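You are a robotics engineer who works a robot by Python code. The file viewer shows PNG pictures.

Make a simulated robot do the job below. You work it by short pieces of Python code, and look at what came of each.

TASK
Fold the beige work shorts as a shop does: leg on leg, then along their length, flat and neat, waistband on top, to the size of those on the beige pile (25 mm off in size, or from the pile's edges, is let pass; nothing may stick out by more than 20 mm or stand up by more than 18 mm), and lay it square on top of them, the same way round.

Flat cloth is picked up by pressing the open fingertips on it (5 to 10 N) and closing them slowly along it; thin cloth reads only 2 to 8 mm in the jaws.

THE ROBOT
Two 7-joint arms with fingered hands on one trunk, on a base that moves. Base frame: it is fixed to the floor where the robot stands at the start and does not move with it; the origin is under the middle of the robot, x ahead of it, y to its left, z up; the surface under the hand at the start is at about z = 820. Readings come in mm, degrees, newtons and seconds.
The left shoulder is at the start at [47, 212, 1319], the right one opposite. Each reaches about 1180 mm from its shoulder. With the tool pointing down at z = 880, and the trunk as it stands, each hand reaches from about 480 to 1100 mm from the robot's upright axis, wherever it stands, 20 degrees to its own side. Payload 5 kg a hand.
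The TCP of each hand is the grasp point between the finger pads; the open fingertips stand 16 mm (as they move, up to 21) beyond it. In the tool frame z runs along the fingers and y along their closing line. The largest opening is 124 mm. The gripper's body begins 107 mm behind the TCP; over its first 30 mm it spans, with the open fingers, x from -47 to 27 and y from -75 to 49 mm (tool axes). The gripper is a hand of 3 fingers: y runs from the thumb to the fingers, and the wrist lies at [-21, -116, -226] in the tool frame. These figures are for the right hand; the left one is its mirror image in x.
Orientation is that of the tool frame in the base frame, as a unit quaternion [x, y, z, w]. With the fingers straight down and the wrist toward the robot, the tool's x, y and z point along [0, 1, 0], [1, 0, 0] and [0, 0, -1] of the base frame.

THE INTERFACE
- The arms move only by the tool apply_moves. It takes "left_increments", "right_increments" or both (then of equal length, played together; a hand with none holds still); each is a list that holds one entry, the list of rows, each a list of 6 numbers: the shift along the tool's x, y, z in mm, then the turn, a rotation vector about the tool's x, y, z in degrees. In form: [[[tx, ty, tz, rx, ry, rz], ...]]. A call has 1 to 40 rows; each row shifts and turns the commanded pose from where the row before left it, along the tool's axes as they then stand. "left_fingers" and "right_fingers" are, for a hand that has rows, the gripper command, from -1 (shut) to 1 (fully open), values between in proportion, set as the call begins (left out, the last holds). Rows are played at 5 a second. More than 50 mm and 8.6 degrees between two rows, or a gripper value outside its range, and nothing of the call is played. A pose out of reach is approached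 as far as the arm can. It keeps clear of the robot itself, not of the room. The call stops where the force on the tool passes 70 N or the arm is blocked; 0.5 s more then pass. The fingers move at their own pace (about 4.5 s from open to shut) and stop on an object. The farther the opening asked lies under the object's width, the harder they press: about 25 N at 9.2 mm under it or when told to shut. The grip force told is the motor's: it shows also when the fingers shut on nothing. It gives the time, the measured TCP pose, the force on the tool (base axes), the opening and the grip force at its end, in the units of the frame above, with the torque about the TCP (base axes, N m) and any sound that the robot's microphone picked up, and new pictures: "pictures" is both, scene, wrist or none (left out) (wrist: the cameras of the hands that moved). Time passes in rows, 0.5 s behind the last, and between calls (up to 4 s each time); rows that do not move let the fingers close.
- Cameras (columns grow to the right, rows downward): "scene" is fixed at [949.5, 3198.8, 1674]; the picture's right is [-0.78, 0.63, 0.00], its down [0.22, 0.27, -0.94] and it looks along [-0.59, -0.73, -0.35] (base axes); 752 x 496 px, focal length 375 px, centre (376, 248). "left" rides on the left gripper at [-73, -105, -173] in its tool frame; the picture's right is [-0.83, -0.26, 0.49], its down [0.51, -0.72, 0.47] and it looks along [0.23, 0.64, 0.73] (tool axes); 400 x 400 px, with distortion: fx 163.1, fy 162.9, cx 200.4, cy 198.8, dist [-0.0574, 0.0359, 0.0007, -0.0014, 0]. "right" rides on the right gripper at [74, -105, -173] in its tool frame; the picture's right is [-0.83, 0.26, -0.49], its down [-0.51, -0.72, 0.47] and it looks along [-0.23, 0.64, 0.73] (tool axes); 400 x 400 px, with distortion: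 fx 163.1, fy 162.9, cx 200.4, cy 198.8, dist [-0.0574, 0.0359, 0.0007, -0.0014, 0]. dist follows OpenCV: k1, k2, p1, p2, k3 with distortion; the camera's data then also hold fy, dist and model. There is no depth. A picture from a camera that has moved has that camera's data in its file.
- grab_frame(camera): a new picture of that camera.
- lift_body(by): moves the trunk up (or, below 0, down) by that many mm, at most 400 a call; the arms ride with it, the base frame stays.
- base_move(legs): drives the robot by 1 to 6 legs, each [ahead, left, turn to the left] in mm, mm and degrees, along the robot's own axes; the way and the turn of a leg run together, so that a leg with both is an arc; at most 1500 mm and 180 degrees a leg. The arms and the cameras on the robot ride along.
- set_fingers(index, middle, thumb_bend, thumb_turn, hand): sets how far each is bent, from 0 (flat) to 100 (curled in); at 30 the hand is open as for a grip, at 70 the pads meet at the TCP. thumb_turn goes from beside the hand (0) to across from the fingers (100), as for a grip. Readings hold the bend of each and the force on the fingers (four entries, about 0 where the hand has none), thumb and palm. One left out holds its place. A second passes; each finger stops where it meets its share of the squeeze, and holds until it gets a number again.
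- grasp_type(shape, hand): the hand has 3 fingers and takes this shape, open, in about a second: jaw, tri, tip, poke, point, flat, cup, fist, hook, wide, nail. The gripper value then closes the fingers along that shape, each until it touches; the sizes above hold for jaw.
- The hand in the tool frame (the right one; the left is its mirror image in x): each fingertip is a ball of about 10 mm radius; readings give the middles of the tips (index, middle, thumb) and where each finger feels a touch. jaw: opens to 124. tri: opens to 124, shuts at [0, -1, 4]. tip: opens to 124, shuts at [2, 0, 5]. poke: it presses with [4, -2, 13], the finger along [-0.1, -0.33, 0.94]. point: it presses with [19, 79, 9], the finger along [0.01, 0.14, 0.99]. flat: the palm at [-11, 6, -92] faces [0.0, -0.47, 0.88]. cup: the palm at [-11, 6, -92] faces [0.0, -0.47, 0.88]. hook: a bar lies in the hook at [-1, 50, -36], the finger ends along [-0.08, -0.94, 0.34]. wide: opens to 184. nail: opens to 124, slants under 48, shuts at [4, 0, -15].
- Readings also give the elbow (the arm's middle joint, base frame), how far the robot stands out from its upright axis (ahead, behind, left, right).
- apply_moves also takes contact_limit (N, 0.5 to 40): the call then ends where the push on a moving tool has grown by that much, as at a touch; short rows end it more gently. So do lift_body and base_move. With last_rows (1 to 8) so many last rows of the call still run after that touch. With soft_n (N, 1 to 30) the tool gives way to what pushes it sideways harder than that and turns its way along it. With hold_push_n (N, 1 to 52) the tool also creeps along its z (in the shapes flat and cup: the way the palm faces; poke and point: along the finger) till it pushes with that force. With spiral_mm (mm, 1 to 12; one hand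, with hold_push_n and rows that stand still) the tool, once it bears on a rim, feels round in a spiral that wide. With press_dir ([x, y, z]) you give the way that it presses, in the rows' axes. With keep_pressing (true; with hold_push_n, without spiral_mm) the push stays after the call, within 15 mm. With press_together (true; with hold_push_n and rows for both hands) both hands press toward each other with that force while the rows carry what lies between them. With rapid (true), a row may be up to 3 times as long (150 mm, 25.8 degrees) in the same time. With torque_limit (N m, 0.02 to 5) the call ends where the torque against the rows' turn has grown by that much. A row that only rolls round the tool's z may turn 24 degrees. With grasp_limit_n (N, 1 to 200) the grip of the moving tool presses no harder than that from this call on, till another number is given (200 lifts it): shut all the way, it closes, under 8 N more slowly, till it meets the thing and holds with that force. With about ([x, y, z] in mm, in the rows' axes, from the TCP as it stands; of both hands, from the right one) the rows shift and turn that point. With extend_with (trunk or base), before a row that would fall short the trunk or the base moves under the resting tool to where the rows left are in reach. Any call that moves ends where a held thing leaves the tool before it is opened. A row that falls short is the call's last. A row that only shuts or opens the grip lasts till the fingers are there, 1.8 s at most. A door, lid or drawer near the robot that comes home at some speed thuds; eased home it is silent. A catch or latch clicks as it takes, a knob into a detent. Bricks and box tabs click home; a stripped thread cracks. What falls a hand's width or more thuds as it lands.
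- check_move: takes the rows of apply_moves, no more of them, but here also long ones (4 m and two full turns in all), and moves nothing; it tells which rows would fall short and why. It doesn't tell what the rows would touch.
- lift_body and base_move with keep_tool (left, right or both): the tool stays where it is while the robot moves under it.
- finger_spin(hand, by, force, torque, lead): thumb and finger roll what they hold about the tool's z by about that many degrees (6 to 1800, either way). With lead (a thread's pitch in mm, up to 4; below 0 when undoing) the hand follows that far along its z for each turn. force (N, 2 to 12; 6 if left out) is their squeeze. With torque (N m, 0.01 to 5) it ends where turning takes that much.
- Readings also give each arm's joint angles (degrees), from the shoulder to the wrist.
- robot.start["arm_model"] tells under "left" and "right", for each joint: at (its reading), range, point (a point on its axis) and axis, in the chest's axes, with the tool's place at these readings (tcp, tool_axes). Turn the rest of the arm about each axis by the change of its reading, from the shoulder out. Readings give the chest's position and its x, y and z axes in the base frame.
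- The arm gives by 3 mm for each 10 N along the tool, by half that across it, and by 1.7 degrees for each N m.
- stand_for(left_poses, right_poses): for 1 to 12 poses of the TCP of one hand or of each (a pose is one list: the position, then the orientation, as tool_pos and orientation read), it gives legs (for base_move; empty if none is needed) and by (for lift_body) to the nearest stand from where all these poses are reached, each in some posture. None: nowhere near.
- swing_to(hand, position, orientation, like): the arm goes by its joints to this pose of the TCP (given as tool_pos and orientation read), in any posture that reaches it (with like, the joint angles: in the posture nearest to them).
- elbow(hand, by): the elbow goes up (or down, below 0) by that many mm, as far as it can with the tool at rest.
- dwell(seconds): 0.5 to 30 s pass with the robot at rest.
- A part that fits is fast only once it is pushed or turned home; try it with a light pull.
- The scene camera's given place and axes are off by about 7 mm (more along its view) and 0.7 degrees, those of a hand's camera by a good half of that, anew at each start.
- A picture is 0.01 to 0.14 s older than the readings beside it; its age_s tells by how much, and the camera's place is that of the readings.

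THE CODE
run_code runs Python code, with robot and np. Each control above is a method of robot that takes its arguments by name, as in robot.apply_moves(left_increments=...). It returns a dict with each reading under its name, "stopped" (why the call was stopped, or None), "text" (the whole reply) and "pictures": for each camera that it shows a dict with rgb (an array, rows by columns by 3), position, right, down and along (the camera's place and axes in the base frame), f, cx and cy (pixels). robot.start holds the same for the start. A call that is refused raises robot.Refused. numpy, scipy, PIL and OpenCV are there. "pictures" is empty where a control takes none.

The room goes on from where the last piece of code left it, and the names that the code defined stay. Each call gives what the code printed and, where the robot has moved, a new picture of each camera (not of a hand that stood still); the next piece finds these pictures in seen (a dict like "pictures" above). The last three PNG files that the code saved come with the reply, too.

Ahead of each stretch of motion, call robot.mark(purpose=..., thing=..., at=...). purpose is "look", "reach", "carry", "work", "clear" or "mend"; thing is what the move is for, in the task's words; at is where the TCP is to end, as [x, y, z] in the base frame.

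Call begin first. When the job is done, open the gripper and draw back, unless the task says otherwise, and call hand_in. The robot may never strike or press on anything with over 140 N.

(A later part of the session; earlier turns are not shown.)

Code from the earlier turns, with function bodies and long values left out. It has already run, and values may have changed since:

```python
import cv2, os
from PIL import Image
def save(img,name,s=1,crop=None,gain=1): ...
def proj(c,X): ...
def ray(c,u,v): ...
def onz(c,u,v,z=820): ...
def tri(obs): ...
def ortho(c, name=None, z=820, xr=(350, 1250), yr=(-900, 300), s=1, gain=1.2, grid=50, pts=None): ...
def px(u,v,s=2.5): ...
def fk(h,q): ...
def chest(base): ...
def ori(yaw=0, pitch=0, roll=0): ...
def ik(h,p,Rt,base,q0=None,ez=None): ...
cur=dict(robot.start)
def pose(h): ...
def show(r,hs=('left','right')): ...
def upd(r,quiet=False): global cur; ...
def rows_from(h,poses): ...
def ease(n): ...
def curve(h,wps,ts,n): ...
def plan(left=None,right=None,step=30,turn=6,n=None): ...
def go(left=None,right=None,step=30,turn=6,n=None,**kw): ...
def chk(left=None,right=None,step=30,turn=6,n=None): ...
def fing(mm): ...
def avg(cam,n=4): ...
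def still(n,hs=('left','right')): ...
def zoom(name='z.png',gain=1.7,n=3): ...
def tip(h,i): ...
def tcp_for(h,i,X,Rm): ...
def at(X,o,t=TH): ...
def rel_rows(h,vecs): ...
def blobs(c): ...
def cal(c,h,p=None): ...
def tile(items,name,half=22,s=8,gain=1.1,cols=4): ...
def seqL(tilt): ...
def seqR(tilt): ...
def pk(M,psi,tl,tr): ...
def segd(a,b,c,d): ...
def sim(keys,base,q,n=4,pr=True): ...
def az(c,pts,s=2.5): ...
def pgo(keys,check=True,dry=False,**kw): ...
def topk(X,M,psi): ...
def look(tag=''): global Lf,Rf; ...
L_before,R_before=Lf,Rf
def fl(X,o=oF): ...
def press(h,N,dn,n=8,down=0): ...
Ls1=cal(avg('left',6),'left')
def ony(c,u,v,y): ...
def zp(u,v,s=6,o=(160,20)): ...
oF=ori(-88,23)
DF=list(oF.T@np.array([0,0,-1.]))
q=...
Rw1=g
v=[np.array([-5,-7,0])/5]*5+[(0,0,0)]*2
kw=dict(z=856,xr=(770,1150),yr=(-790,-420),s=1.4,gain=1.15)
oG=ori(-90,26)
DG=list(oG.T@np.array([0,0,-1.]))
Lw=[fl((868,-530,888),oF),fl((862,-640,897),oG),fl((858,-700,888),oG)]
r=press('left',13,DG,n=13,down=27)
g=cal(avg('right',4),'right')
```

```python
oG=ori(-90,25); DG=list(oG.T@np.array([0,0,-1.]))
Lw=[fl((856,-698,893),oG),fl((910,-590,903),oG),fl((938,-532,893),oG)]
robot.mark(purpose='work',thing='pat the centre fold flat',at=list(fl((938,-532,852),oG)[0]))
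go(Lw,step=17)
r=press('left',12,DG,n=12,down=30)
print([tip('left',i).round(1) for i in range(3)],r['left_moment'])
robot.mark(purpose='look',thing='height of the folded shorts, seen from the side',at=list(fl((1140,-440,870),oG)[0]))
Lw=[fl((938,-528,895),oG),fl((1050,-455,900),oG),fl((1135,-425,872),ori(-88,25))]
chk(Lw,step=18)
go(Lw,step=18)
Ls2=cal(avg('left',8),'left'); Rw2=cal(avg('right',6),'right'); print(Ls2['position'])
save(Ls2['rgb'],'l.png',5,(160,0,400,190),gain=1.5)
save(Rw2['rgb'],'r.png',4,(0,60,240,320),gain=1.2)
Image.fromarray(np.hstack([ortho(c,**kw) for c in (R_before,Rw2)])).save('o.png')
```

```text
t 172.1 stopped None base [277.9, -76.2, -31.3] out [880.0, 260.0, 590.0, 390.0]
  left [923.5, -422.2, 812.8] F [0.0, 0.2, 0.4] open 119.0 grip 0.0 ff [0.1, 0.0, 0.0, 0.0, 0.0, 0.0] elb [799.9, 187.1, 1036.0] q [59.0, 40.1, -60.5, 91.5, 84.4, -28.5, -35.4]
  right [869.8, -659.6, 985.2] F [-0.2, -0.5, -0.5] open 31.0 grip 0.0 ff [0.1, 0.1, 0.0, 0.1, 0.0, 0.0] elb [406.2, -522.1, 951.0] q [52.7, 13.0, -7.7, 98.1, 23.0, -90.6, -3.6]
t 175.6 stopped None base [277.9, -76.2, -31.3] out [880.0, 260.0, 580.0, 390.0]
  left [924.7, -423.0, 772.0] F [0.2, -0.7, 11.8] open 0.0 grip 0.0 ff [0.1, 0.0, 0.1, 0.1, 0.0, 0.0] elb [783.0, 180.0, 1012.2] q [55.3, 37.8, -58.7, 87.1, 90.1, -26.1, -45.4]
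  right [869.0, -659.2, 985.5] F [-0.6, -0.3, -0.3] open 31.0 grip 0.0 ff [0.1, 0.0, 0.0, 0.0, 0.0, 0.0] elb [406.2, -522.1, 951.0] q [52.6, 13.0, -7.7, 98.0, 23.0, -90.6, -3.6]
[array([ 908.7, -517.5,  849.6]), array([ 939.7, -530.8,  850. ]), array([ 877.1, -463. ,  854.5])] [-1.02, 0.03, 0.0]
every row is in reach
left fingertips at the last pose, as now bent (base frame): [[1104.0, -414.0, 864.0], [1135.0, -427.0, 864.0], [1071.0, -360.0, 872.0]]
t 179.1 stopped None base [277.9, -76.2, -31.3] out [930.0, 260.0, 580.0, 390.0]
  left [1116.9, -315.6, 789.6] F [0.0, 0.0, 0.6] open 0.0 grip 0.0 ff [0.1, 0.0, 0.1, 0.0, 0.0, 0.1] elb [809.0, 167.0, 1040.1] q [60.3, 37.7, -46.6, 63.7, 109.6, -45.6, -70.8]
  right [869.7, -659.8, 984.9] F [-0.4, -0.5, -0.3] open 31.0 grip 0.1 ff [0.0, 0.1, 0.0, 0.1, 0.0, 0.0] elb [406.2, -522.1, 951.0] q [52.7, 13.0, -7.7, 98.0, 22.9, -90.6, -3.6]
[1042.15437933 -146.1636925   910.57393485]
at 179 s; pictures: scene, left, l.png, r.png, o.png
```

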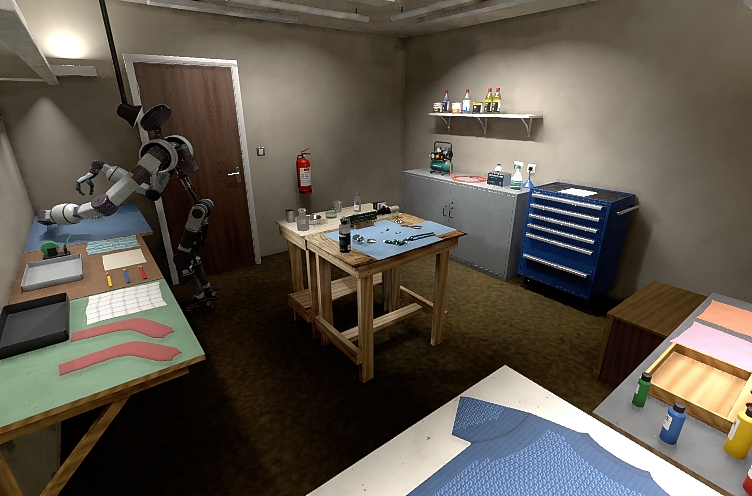

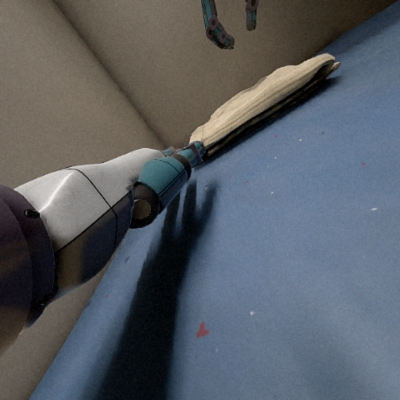

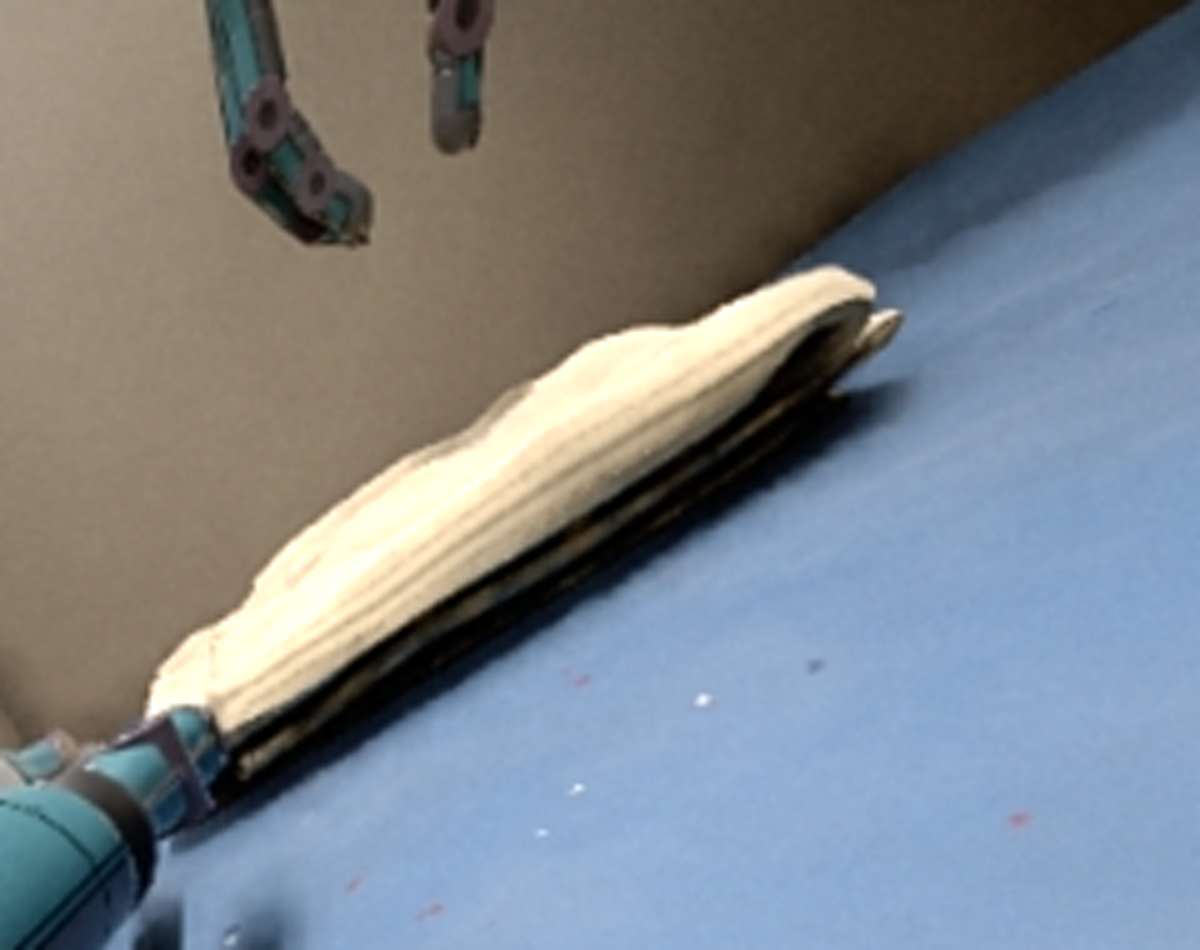

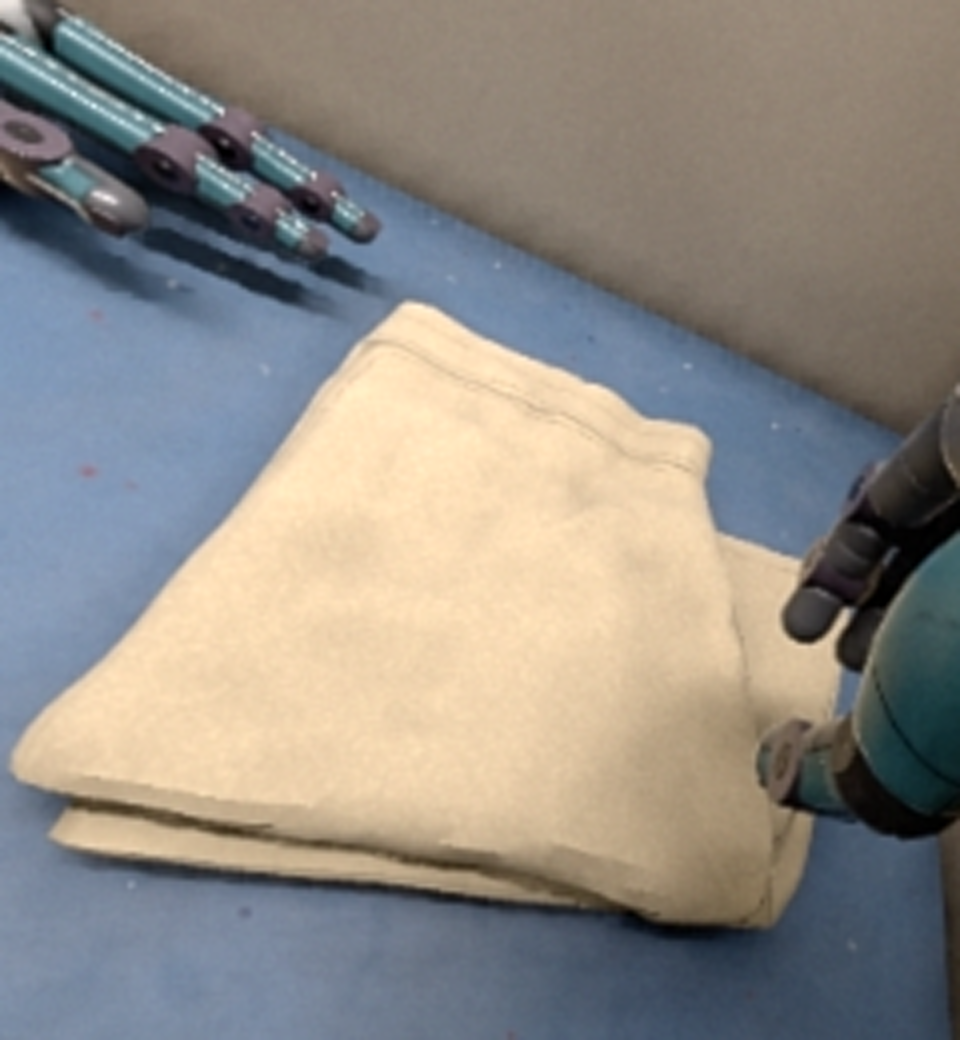

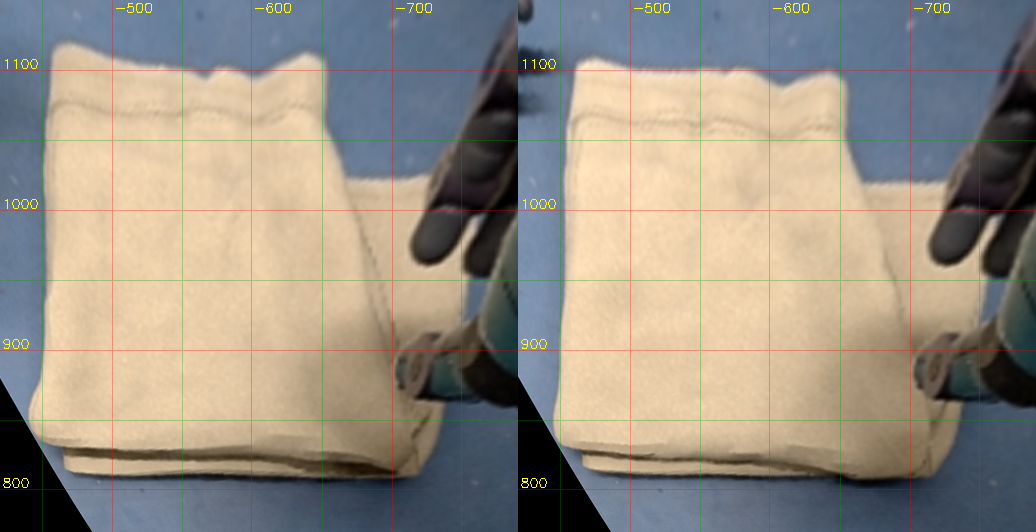

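```python
def elev(c,y,xr=(780,1130),zr=(810,900),s=4,gain=1.5):
    xs=np.arange(xr[1],xr[0],-1/s); zs=np.arange(zr[1],zr[0],-1/s); X,Zz=np.meshgrid(xs,zs)
    uv=np.nan_to_num(proj(c,np.stack([X,np.full_like(X,y),Zz],-1)),nan=-10).astype(np.float32)
    im=np.clip(cv2.remap(c['rgb'],uv[...,0],uv[...,1],cv2.INTER_CUBIC)*float(gain),0,255).astype(np.uint8); ov=im.copy()
    for z in range(zr[0],zr[1],10): cv2.line(ov,(0,int((zr[1]-z)*s)),(im.shape[1],int((zr[1]-z)*s)),(255,0,0),1)
    for x in range(800,xr[1],50): cv2.line(ov,(int((xr[1]-x)*s),0),(int((xr[1]-x)*s),im.shape[0]),(0,160,0),1)
    im=cv2.addWeighted(im,.65,ov,.35,0)
    for z in range(zr[0]+10,zr[1],10): cv2.putText(im,str(z),(2,int((zr[1]-z)*s)+4),0,.4,(255,255,0),1)
    for x in range(800,xr[1],50): cv2.putText(im,str(x),(int((xr[1]-x)*s)+2,12),0,.45,(255,255,0),1)
    cv2.putText(im,f'y={y}',(50,32),0,.6,(0,255,255),1); return im
Image.fromarray(np.vstack([elev(Ls1,-465),elev(Ls2,-465),elev(Ls2,-680)])).save('e.png')
ortho(Rw2,'o.png',z=857,xr=(780,1140),yr=(-790,-420),s=2.8,gain=1.1)
```

```text
at 179 s; pictures: e.png, o.png
```

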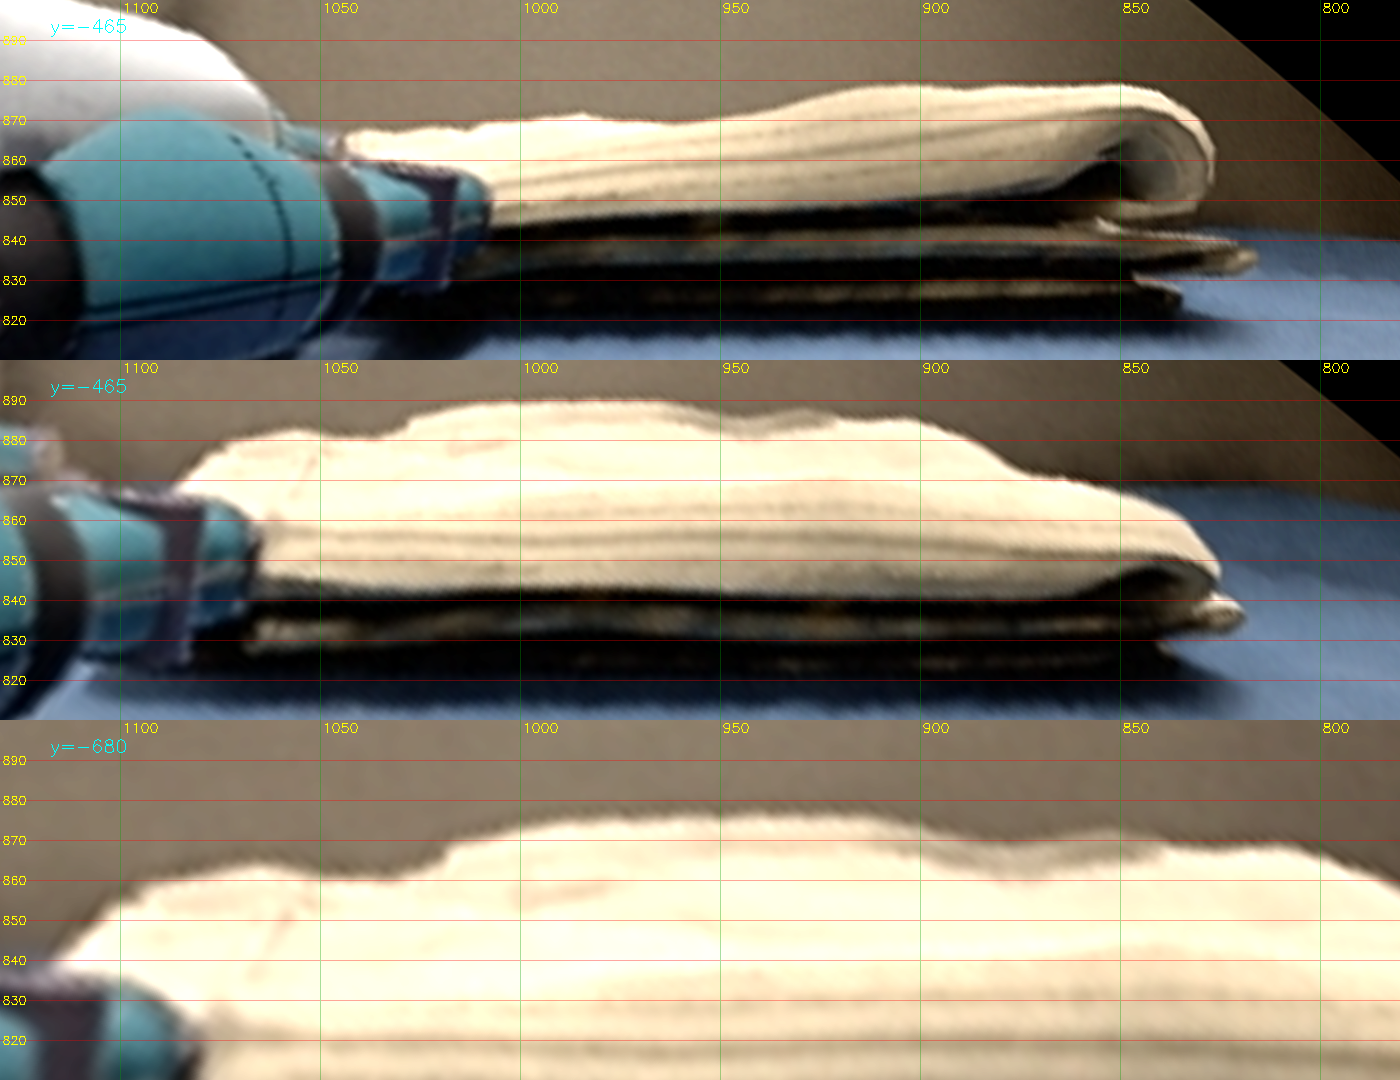

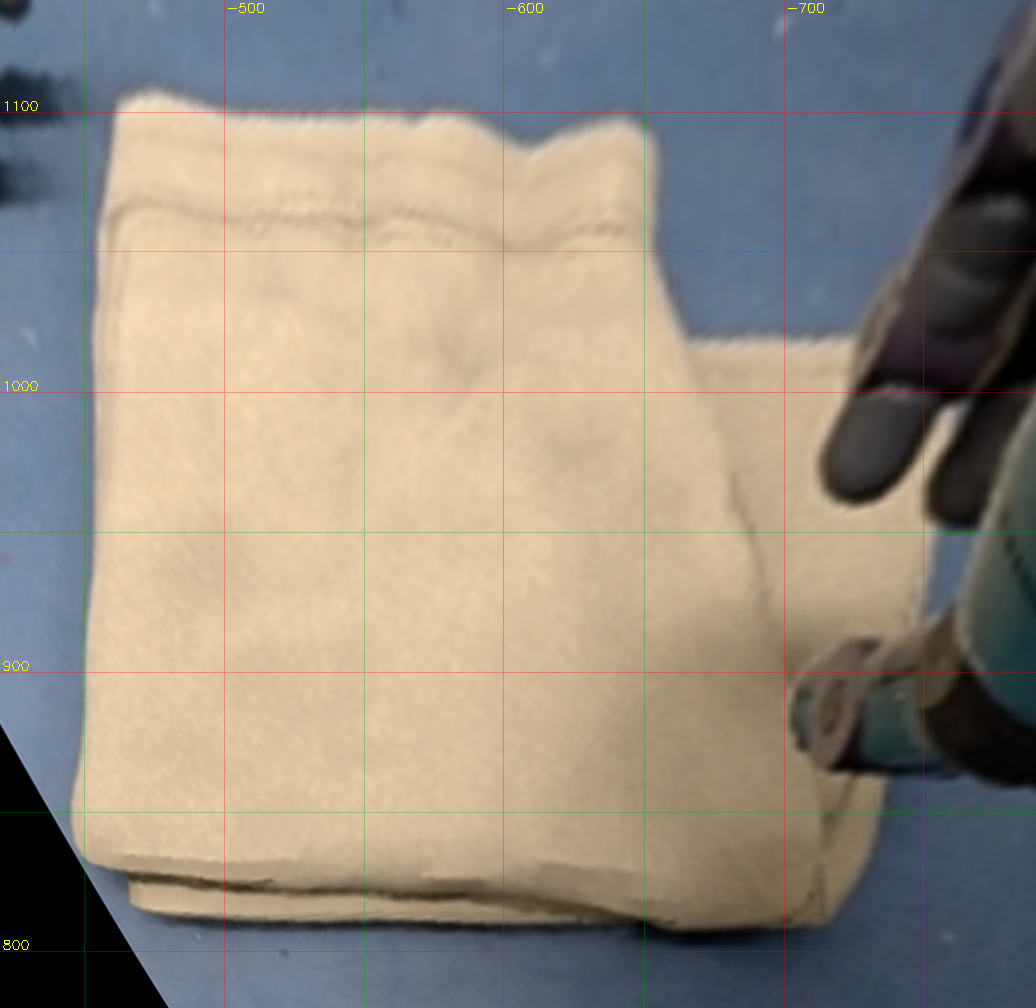

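```python
oH=ori(-80,22); DH=list(oH.T@np.array([0,0,-1.]))
q=cur['left_joint angles']
for X in [(1090,-480,915),(995,-765,900),(995,-765,848),(928,-760,848)]:
    res=ik('left',*fl(X,oH),(278,-76,-31.3),q); q=res[0]; print(X,res)
Lw=[fl((1110,-440,912),ori(-86,22)),fl((1030,-660,915),oH),fl((996,-766,896),oH)]
chk(Lw,step=20)
robot.mark(purpose='work',thing='pat the outer edge of the legs flat',at=list(fl((996,-766,848),oH)[0]))
go(Lw,step=20)
r=press('left',9,DH,n=12,down=33)
print([tip('left',i).round(1) for i in range(3)],r['left_moment'])
g=cal(avg('right',4),'right'); save(g['rgb'],'r.png',4,(0,60,240,320),gain=1.2)
```

```text
(1090, -480, 915) (array([ 59.,  41., -50.,  83.,  84., -34., -35.]), np.float64(0.0), array([ 804.,  193., 1043.]), array([1044., -178., 1009.]))
(995, -765, 900) (array([ 67.,  11., -55.,  64.,  59., -32., -18.]), np.float64(0.0), array([ 778.,  -55., 1020.]), array([ 949., -463.,  994.]))
(995, -765, 848) (array([ 66.,   9., -55.,  57.,  64., -28., -26.]), np.float64(0.0), array([ 763.,  -66., 1009.]), array([ 949., -463.,  942.]))
(928, -760, 848) (array([ 59.,  10., -52.,  69.,  47., -32., -13.]), np.float64(0.0), array([733., -42., 969.]), array([ 882., -458.,  942.]))
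every row is in reach
left fingertips at the last pose, as now bent (base frame): [[964.0, -758.0, 897.0], [997.0, -766.0, 896.0], [920.0, -708.0, 904.0]]
t 183.7 stopped None base [277.9, -76.2, -31.3] out [990.0, 260.0, 390.0, 390.0]
  left [961.6, -658.2, 824.8] F [0.1, 0.0, 0.3] open 0.0 grip 0.0 ff [0.0, 0.0, 0.0, 0.1, 0.1, 0.0] elb [799.9, -52.0, 1045.1] q [71.4, 13.3, -64.3, 63.0, 62.8, -27.6, -13.6]
  right [869.6, -659.9, 984.8] F [-0.4, -0.4, -0.1] open 31.0 grip 0.0 ff [0.1, 0.0, 0.1, 0.0, 0.1, 0.0] elb [405.9, -522.1, 952.2] q [52.6, 13.0, -7.8, 98.0, 22.9, -90.5, -3.6]
t 187.2 stopped None base [277.9, -76.2, -31.3] out [990.0, 260.0, 370.0, 390.0]
  left [962.3, -657.7, 773.2] F [0.8, -0.4, 7.4] open 0.0 grip 0.0 ff [0.0, 0.0, 0.0, 0.0, 0.0, 0.0] elb [782.9, -64.9, 1030.0] q [69.4, 10.9, -64.5, 56.2, 70.2, -23.3, -23.6]
  right [869.2, -659.3, 985.2] F [-0.5, 0.0, -0.2] open 31.0 grip 0.0 ff [0.0, 0.0, 0.0, 0.1, 0.0, 0.0] elb [404.9, -522.2, 952.0] q [52.6, 13.0, -7.7, 98.0, 22.9, -90.5, -3.6]
[array([ 964.3, -757.3,  845.9]), array([ 997.1, -765. ,  845.4]), array([ 920.9, -709.1,  853.3])] [-0.11, 0.22, 0.0]
at 187 s; pictures: scene, left, r.png
```

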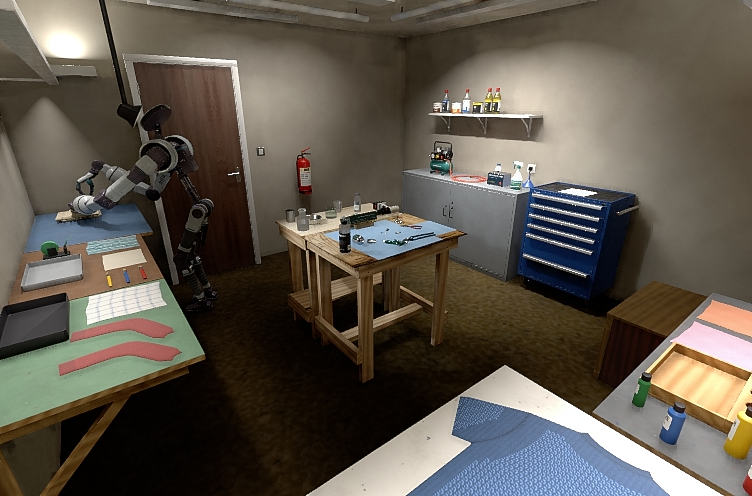

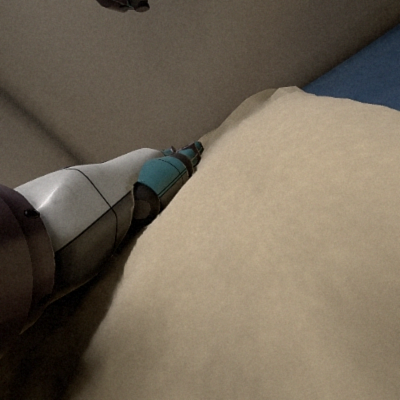

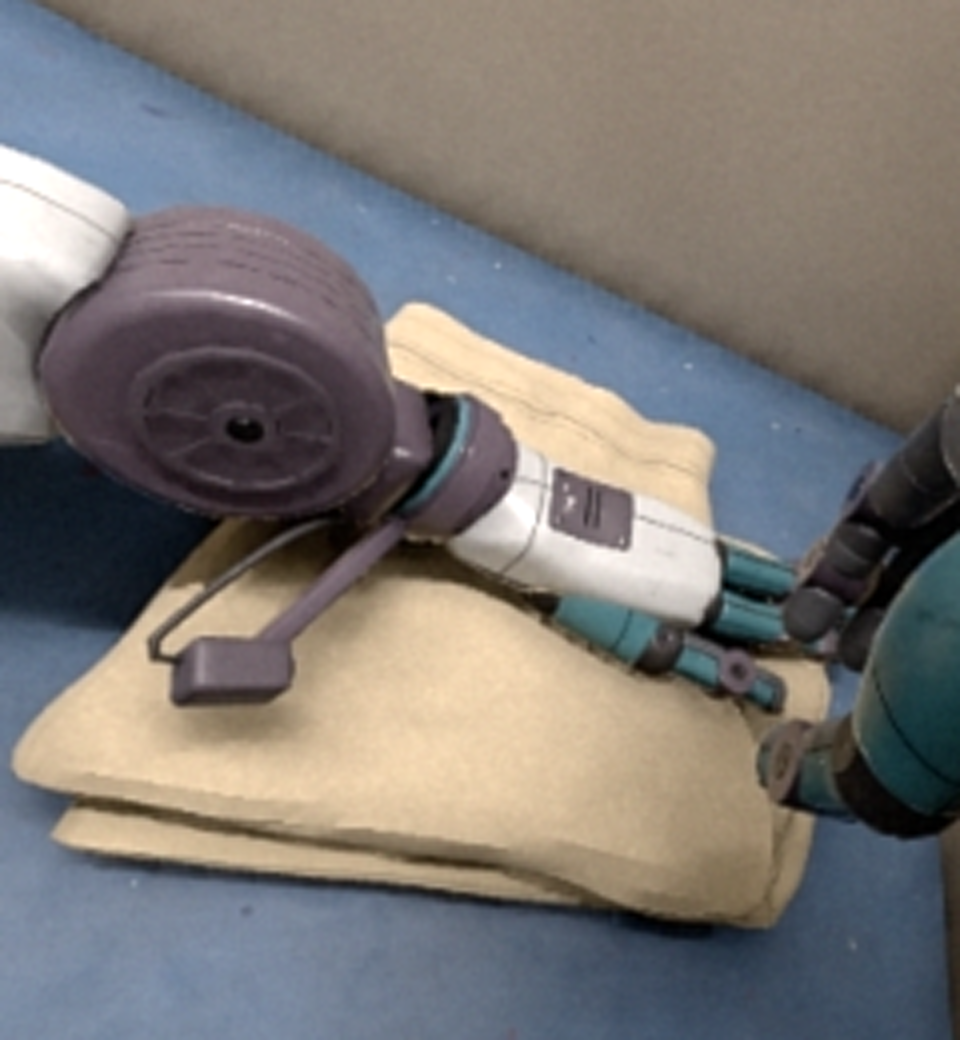

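```python
Lw=[fl((994,-765,888),oH),fl((950,-760,897),oH),fl((916,-756,888),oH)]
robot.mark(purpose='work',thing='pat the outer edge of the legs flat',at=list(fl((916,-756,848),oH)[0]))
go(Lw,step=14)
r=press('left',10,DH,n=12,down=27)
print([tip('left',i).round(1) for i in range(3)],r['left_moment'])
robot.mark(purpose='clear',thing='folded shorts on the pile',at=list(fl((1135,-415,872),ori(-88,25))[0]))
Lw=[fl((917,-752,900),oH),fl((1040,-540,915),ori(-84,23)),fl((1115,-430,902),ori(-88,25)),fl((1138,-412,866),ori(-88,26))]
chk(Lw,step=20)
go(Lw,step=20)
Ls3=cal(avg('left',8),'left'); Rw3=cal(avg('right',6),'right'); print(Ls3['position'])
Image.fromarray(np.vstack([elev(Ls2,-740,gain=1.2),elev(Ls3,-740,gain=1.2),elev(Ls3,-465,gain=1.2)])).save('e.png')
ortho(Rw3,'o.png',z=857,xr=(780,1140),yr=(-790,-420),s=2.8,gain=1.1)
```

```text
t 189.4 stopped None base [277.9, -76.2, -31.3] out [910.0, 260.0, 400.0, 390.0]
  left [881.6, -647.2, 812.9] F [-0.2, 0.2, 0.3] open 0.0 grip 0.1 ff [0.1, 0.0, 0.0, 0.0, 0.1, 0.0] elb [770.0, -23.8, 998.9] q [63.8, 14.3, -61.1, 75.6, 43.7, -32.0, 1.0]
  right [869.5, -659.6, 985.2] F [-0.1, -0.4, -0.2] open 31.0 grip 0.1 ff [0.1, 0.1, 0.0, 0.1, 0.0, 0.0] elb [406.0, -522.1, 952.0] q [52.6, 13.0, -7.7, 98.0, 23.0, -90.5, -3.6]
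t 192.9 stopped None base [277.9, -76.2, -31.3] out [910.0, 260.0, 390.0, 390.0]
  left [881.0, -647.8, 773.8] F [-1.0, -0.4, 8.7] open 119.0 grip 0.0 ff [0.0, 0.0, 0.0, 0.1, 0.0, 0.1] elb [761.0, -29.1, 990.9] q [62.6, 13.3, -62.4, 71.1, 45.8, -27.3, -2.3]
  right [869.1, -659.1, 985.6] F [-0.1, -0.6, -0.2] open 31.0 grip 0.2 ff [0.0, 0.0, 0.0, 0.1, 0.1, 0.0] elb [404.9, -522.0, 951.9] q [52.6, 13.0, -7.7, 98.0, 22.9, -90.5, -3.6]
[array([ 881.3, -747.9,  847.1]), array([ 914.5, -754.8,  845.7]), array([ 836.8, -697.1,  854.2])] [-0.22, 0.15, 0.06]
every row is in reach
left fingertips at the last pose, as now bent (base frame): [[1107.0, -399.0, 865.0], [1139.0, -411.0, 866.0], [1068.0, -343.0, 869.0]]
t 198.8 stopped None base [277.9, -76.2, -31.3] out [920.0, 260.0, 580.0, 390.0]
  left [1120.1, -303.0, 786.4] F [-0.1, -0.3, 0.2] open 119.0 grip 0.1 ff [0.0, 0.0, 0.0, 0.0, 0.0, 0.1] elb [802.0, 176.1, 1035.0] q [58.5, 38.1, -44.7, 63.3, 112.7, -45.6, -74.9]
  right [869.9, -659.7, 985.0] F [-0.2, -0.4, -0.3] open 31.0 grip 0.0 ff [0.0, 0.0, 0.0, 0.0, 0.1, 0.0] elb [406.0, -521.9, 951.8] q [52.6, 13.0, -7.7, 98.0, 22.9, -90.5, -3.6]
[1043.40386736 -129.60411736  900.20840686]
at 199 s; pictures: scene, left, e.png, o.png
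```

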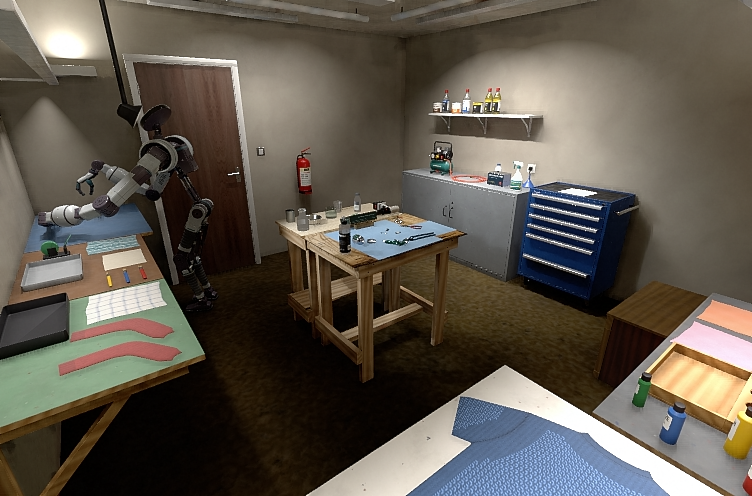

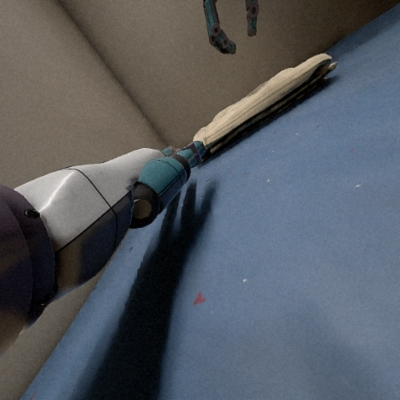

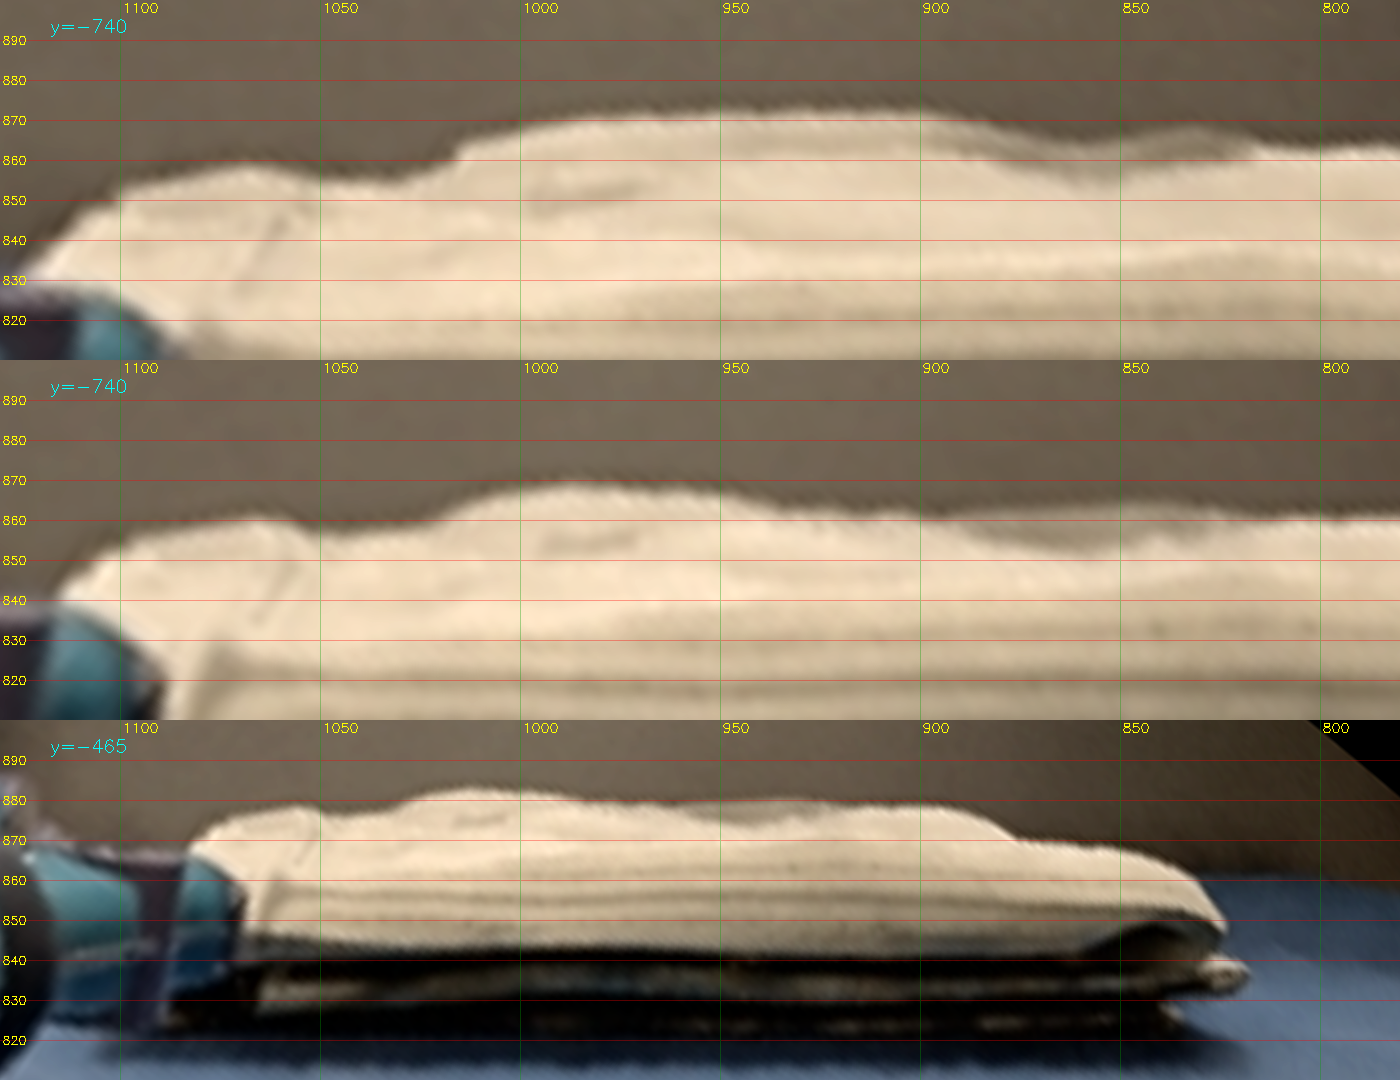

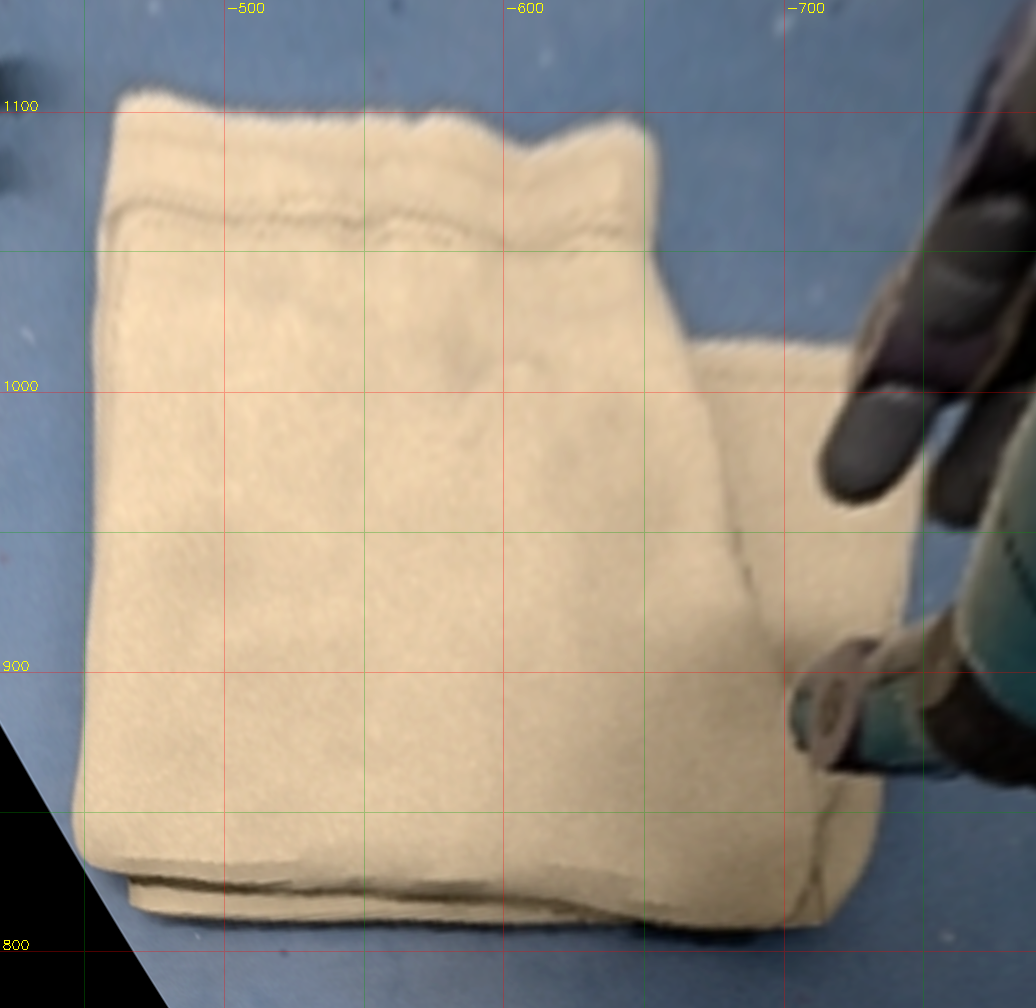

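```python
show(cur)
Lw=[fl((1120,-400,930),ori(-84,22)),((1000,-290,1020),ori(-58,2))]
Rw=[((850,-640,1015),ori(-18,2)),((800,-540,1060),ori(-30,4))]
q=cur['right_joint angles']; cp,CR=chest((278,-76,-31.3)); sh=CR@[20,-212,0]+cp
for p,o in Rw:
    b=ik('right',p,o,(278,-76,-31.3),q); q=b[0]
    pts=np.vstack([np.linspace(sh,b[2],10),np.linspace(b[2],b[3],10)])
    print(b,'door',np.hypot(np.clip(pts[:,0]-390,0,None),np.clip(pts[:,1]+660,0,None)).min().round())
print(ik('left',*Lw[-1],(278,-76,-31.3),cur['left_joint angles']))
chk(Lw,Rw,step=22,turn=4)
```

```text
t 198.8 stopped None base [277.9, -76.2, -31.3] out [920.0, 260.0, 580.0, 390.0]
  left [1120.1, -303.0, 786.4] F [-0.1, -0.3, 0.2] open 119.0 grip 0.1 ff [0.0, 0.0, 0.0, 0.0, 0.0, 0.1] elb [802.0, 176.1, 1035.0] q [58.5, 38.1, -44.7, 63.3, 112.7, -45.6, -74.9]
  right [869.9, -659.7, 985.0] F [-0.2, -0.4, -0.3] open 31.0 grip 0.0 ff [0.0, 0.0, 0.0, 0.0, 0.1, 0.0] elb [406.0, -521.9, 951.8] q [52.6, 13.0, -7.7, 98.0, 22.9, -90.5, -3.6]
(array([ 53.,  12.,  -8., 104.,  20., -96.,   1.]), np.float64(0.0), array([ 406., -515.,  949.]), array([ 726., -622., 1236.])) door 143.0
(array([  49.,    7.,  -13.,  121.,    6., -108.,   15.]), np.float64(0.0), array([ 409., -465.,  924.]), array([ 676., -493., 1277.])) door 196.0
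(array([ 62.,  44., -36., 110.,  52., -77.,  16.]), np.float64(0.0), array([ 819.,  214., 1075.]), array([ 953., -174., 1241.]))
every row is in reach
left fingertips at the last pose, as now bent (base frame): [[1049.0, -398.0, 1055.0], [1082.0, -391.0, 1048.0], [991.0, -373.0, 1081.0]]
right fingertips at the last pose, as now bent (base frame): [[826.0, -546.0, 1057.0], [814.0, -566.0, 1057.0], [778.0, -527.0, 1054.0]]
at 199 s; pictures: scene
```

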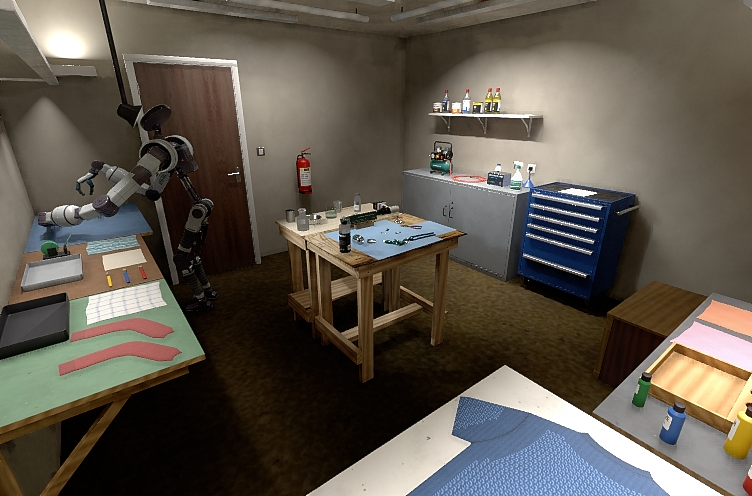

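```python
Lw=[fl((1120,-400,930),ori(-84,22)),((1000,-290,1020),ori(-58,2))]
Rw=[((850,-640,1015),ori(-18,2)),((800,-540,1060),ori(-30,4))]
robot.mark(purpose='clear',thing='folded shorts on the pile',at=[800,-540,1060])
r=go(Lw,Rw,step=22,turn=4,right_fingers=1)
try:
    print(r['text'][:1500])
except Exception as e:
    print(r, e)
```

```text
t 201.9 stopped None base [277.9, -76.3, -31.3] out [870.0, 260.0, 670.0, 400.0]
  left [999.9, -289.7, 1019.8] F [0.1, 0.2, 0.1] open 119.0 grip 0.0 ff [0.1, 0.1, 0.1, 0.0, 0.0, 0.0] elb [851.0, 254.0, 1173.0] q [77.1, 53.7, -59.4, 110.3, 58.0, -64.1, 26.0]
  right [799.5, -540.5, 1060.3] F [-0.5, -0.5, 0.0] open 120.6 grip 0.1 ff [0.0, 0.0, 0.1, 0.1, 0.0, 0.1] elb [390.1, -517.1, 940.1] q [50.4, 14.3, -18.1, 121.6, 11.5, -107.7, 23.1]
time: 201.9
left_tool_pos: [999.9, -289.7, 1019.8]
left_orientation: [0.96, 0.279, 0.006, 0.019]
left_force: [0.1, 0.2, 0.1]
left_moment: [-0.02, 0.03, -0.02]
left_opening: 119.0
left_grip_force: 0.0
left_shape: flat
left_bend: [0.0, 0.0, 32.0, 0.0]
left_finger forces: [0.1, 0.1, 0.1, 0.0, 0.0, 0.0]
left_fingertips: [[-16.9, 119.1, -30.3], [15.3, 130.6, -23.1], [-51.9, 68.5, -58.9]]
left_joint angles: [77.1, 53.7, -59.4, 110.3, 58.0, -64.1, 26.0]
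left_elbow: [851.0, 254.0, 1173.0]
right_tool_pos: [799.5, -540.5, 1060.3]
right_orientation: [0.866, 0.5, 0.015, 0.031]
right_force: [-0.5, -0.5, 0.0]
right_moment: [0.09, -0.08, 0.08]
right_opening: 120.6
right_grip_force: 0.1
right_shape: jaw
right_bend: [30.0, 30.0, 31.0, 97.0]
right_finger forces: [0.0, 0.0, 0.1, 0.1, 0.0, 0.1]
right_fingertips: [[9.4, 71.8, 3.9], [-16.0, 71.1, 5.7], [0.5, -72.8, 2.0]]
right_joint angles: [50.4, 14.3, -18.1, 121.6, 11.5, -107.7, 23.1]
right_elbow: [390.1, -517.1, 940.1]
left joints allow a turn about the tool's z of: [190.0, -140.0]
right joints allow a turn about the tool's z of: [20.0, -230.0]
trunk travel left (down, up): [-506.0, 58.0]
robot x, y, heading: [277.9, -76.3, -31.3]
stands out: [870.0, 260.0, 670.0, 400.0]
chest position: [302.9, -92.8, 1325.8]
chest axes: [[0.8117, -0.4882, -0.3207], [0.5155, 0.8569, 0.0002], [0.2747, -0.1655, 0.9472]]
stops so far: 1
at 202 s; pictures: scene, right, left
```

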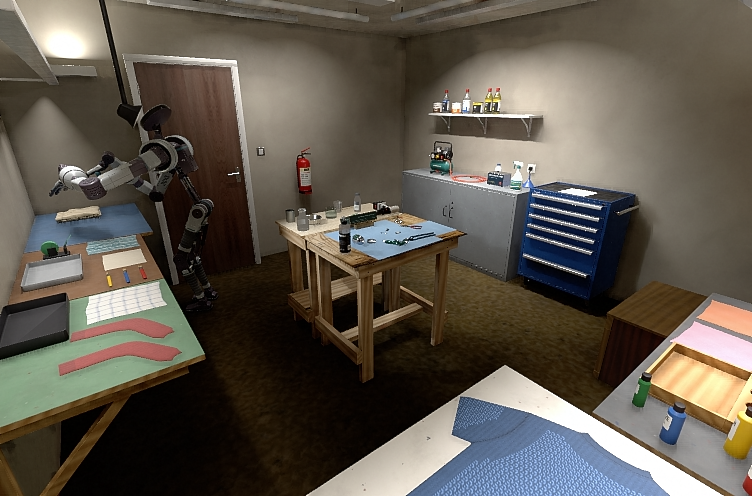

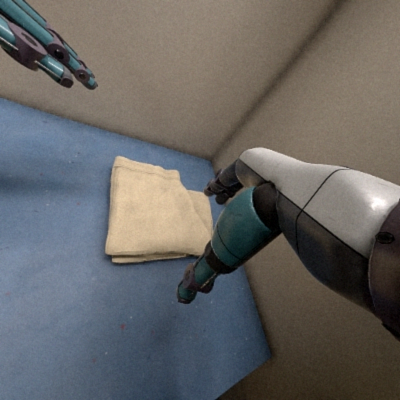

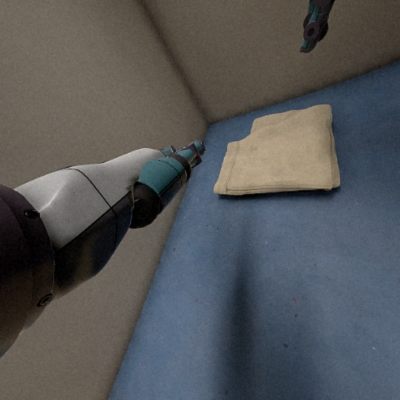

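```python
Lf,Rf=cal(avg('left',6),'left'),cal(avg('right',6),'right')
ortho(Lf,'oL.png',z=858,xr=(770,1150),yr=(-810,-410),s=2)
ortho(Rf,'oR.png',z=858,xr=(770,1150),yr=(-810,-410),s=2)
from PIL import Image
a=Image.fromarray(np.clip(Lf['rgb'],0,255).astype('uint8')).crop((195,85,365,215)).resize((850,650),Image.LANCZOS)
b=Image.fromarray(np.clip(Rf['rgb'],0,255).astype('uint8')).crop((80,145,250,275)).resize((850,650),Image.LANCZOS)
c=Image.new('RGB',(1700,650)); c.paste(a,(0,0)); c.paste(b,(850,0)); c.save('fin.png')
```

```text
at 202 s; pictures: oL.png, oR.png, fin.png
```

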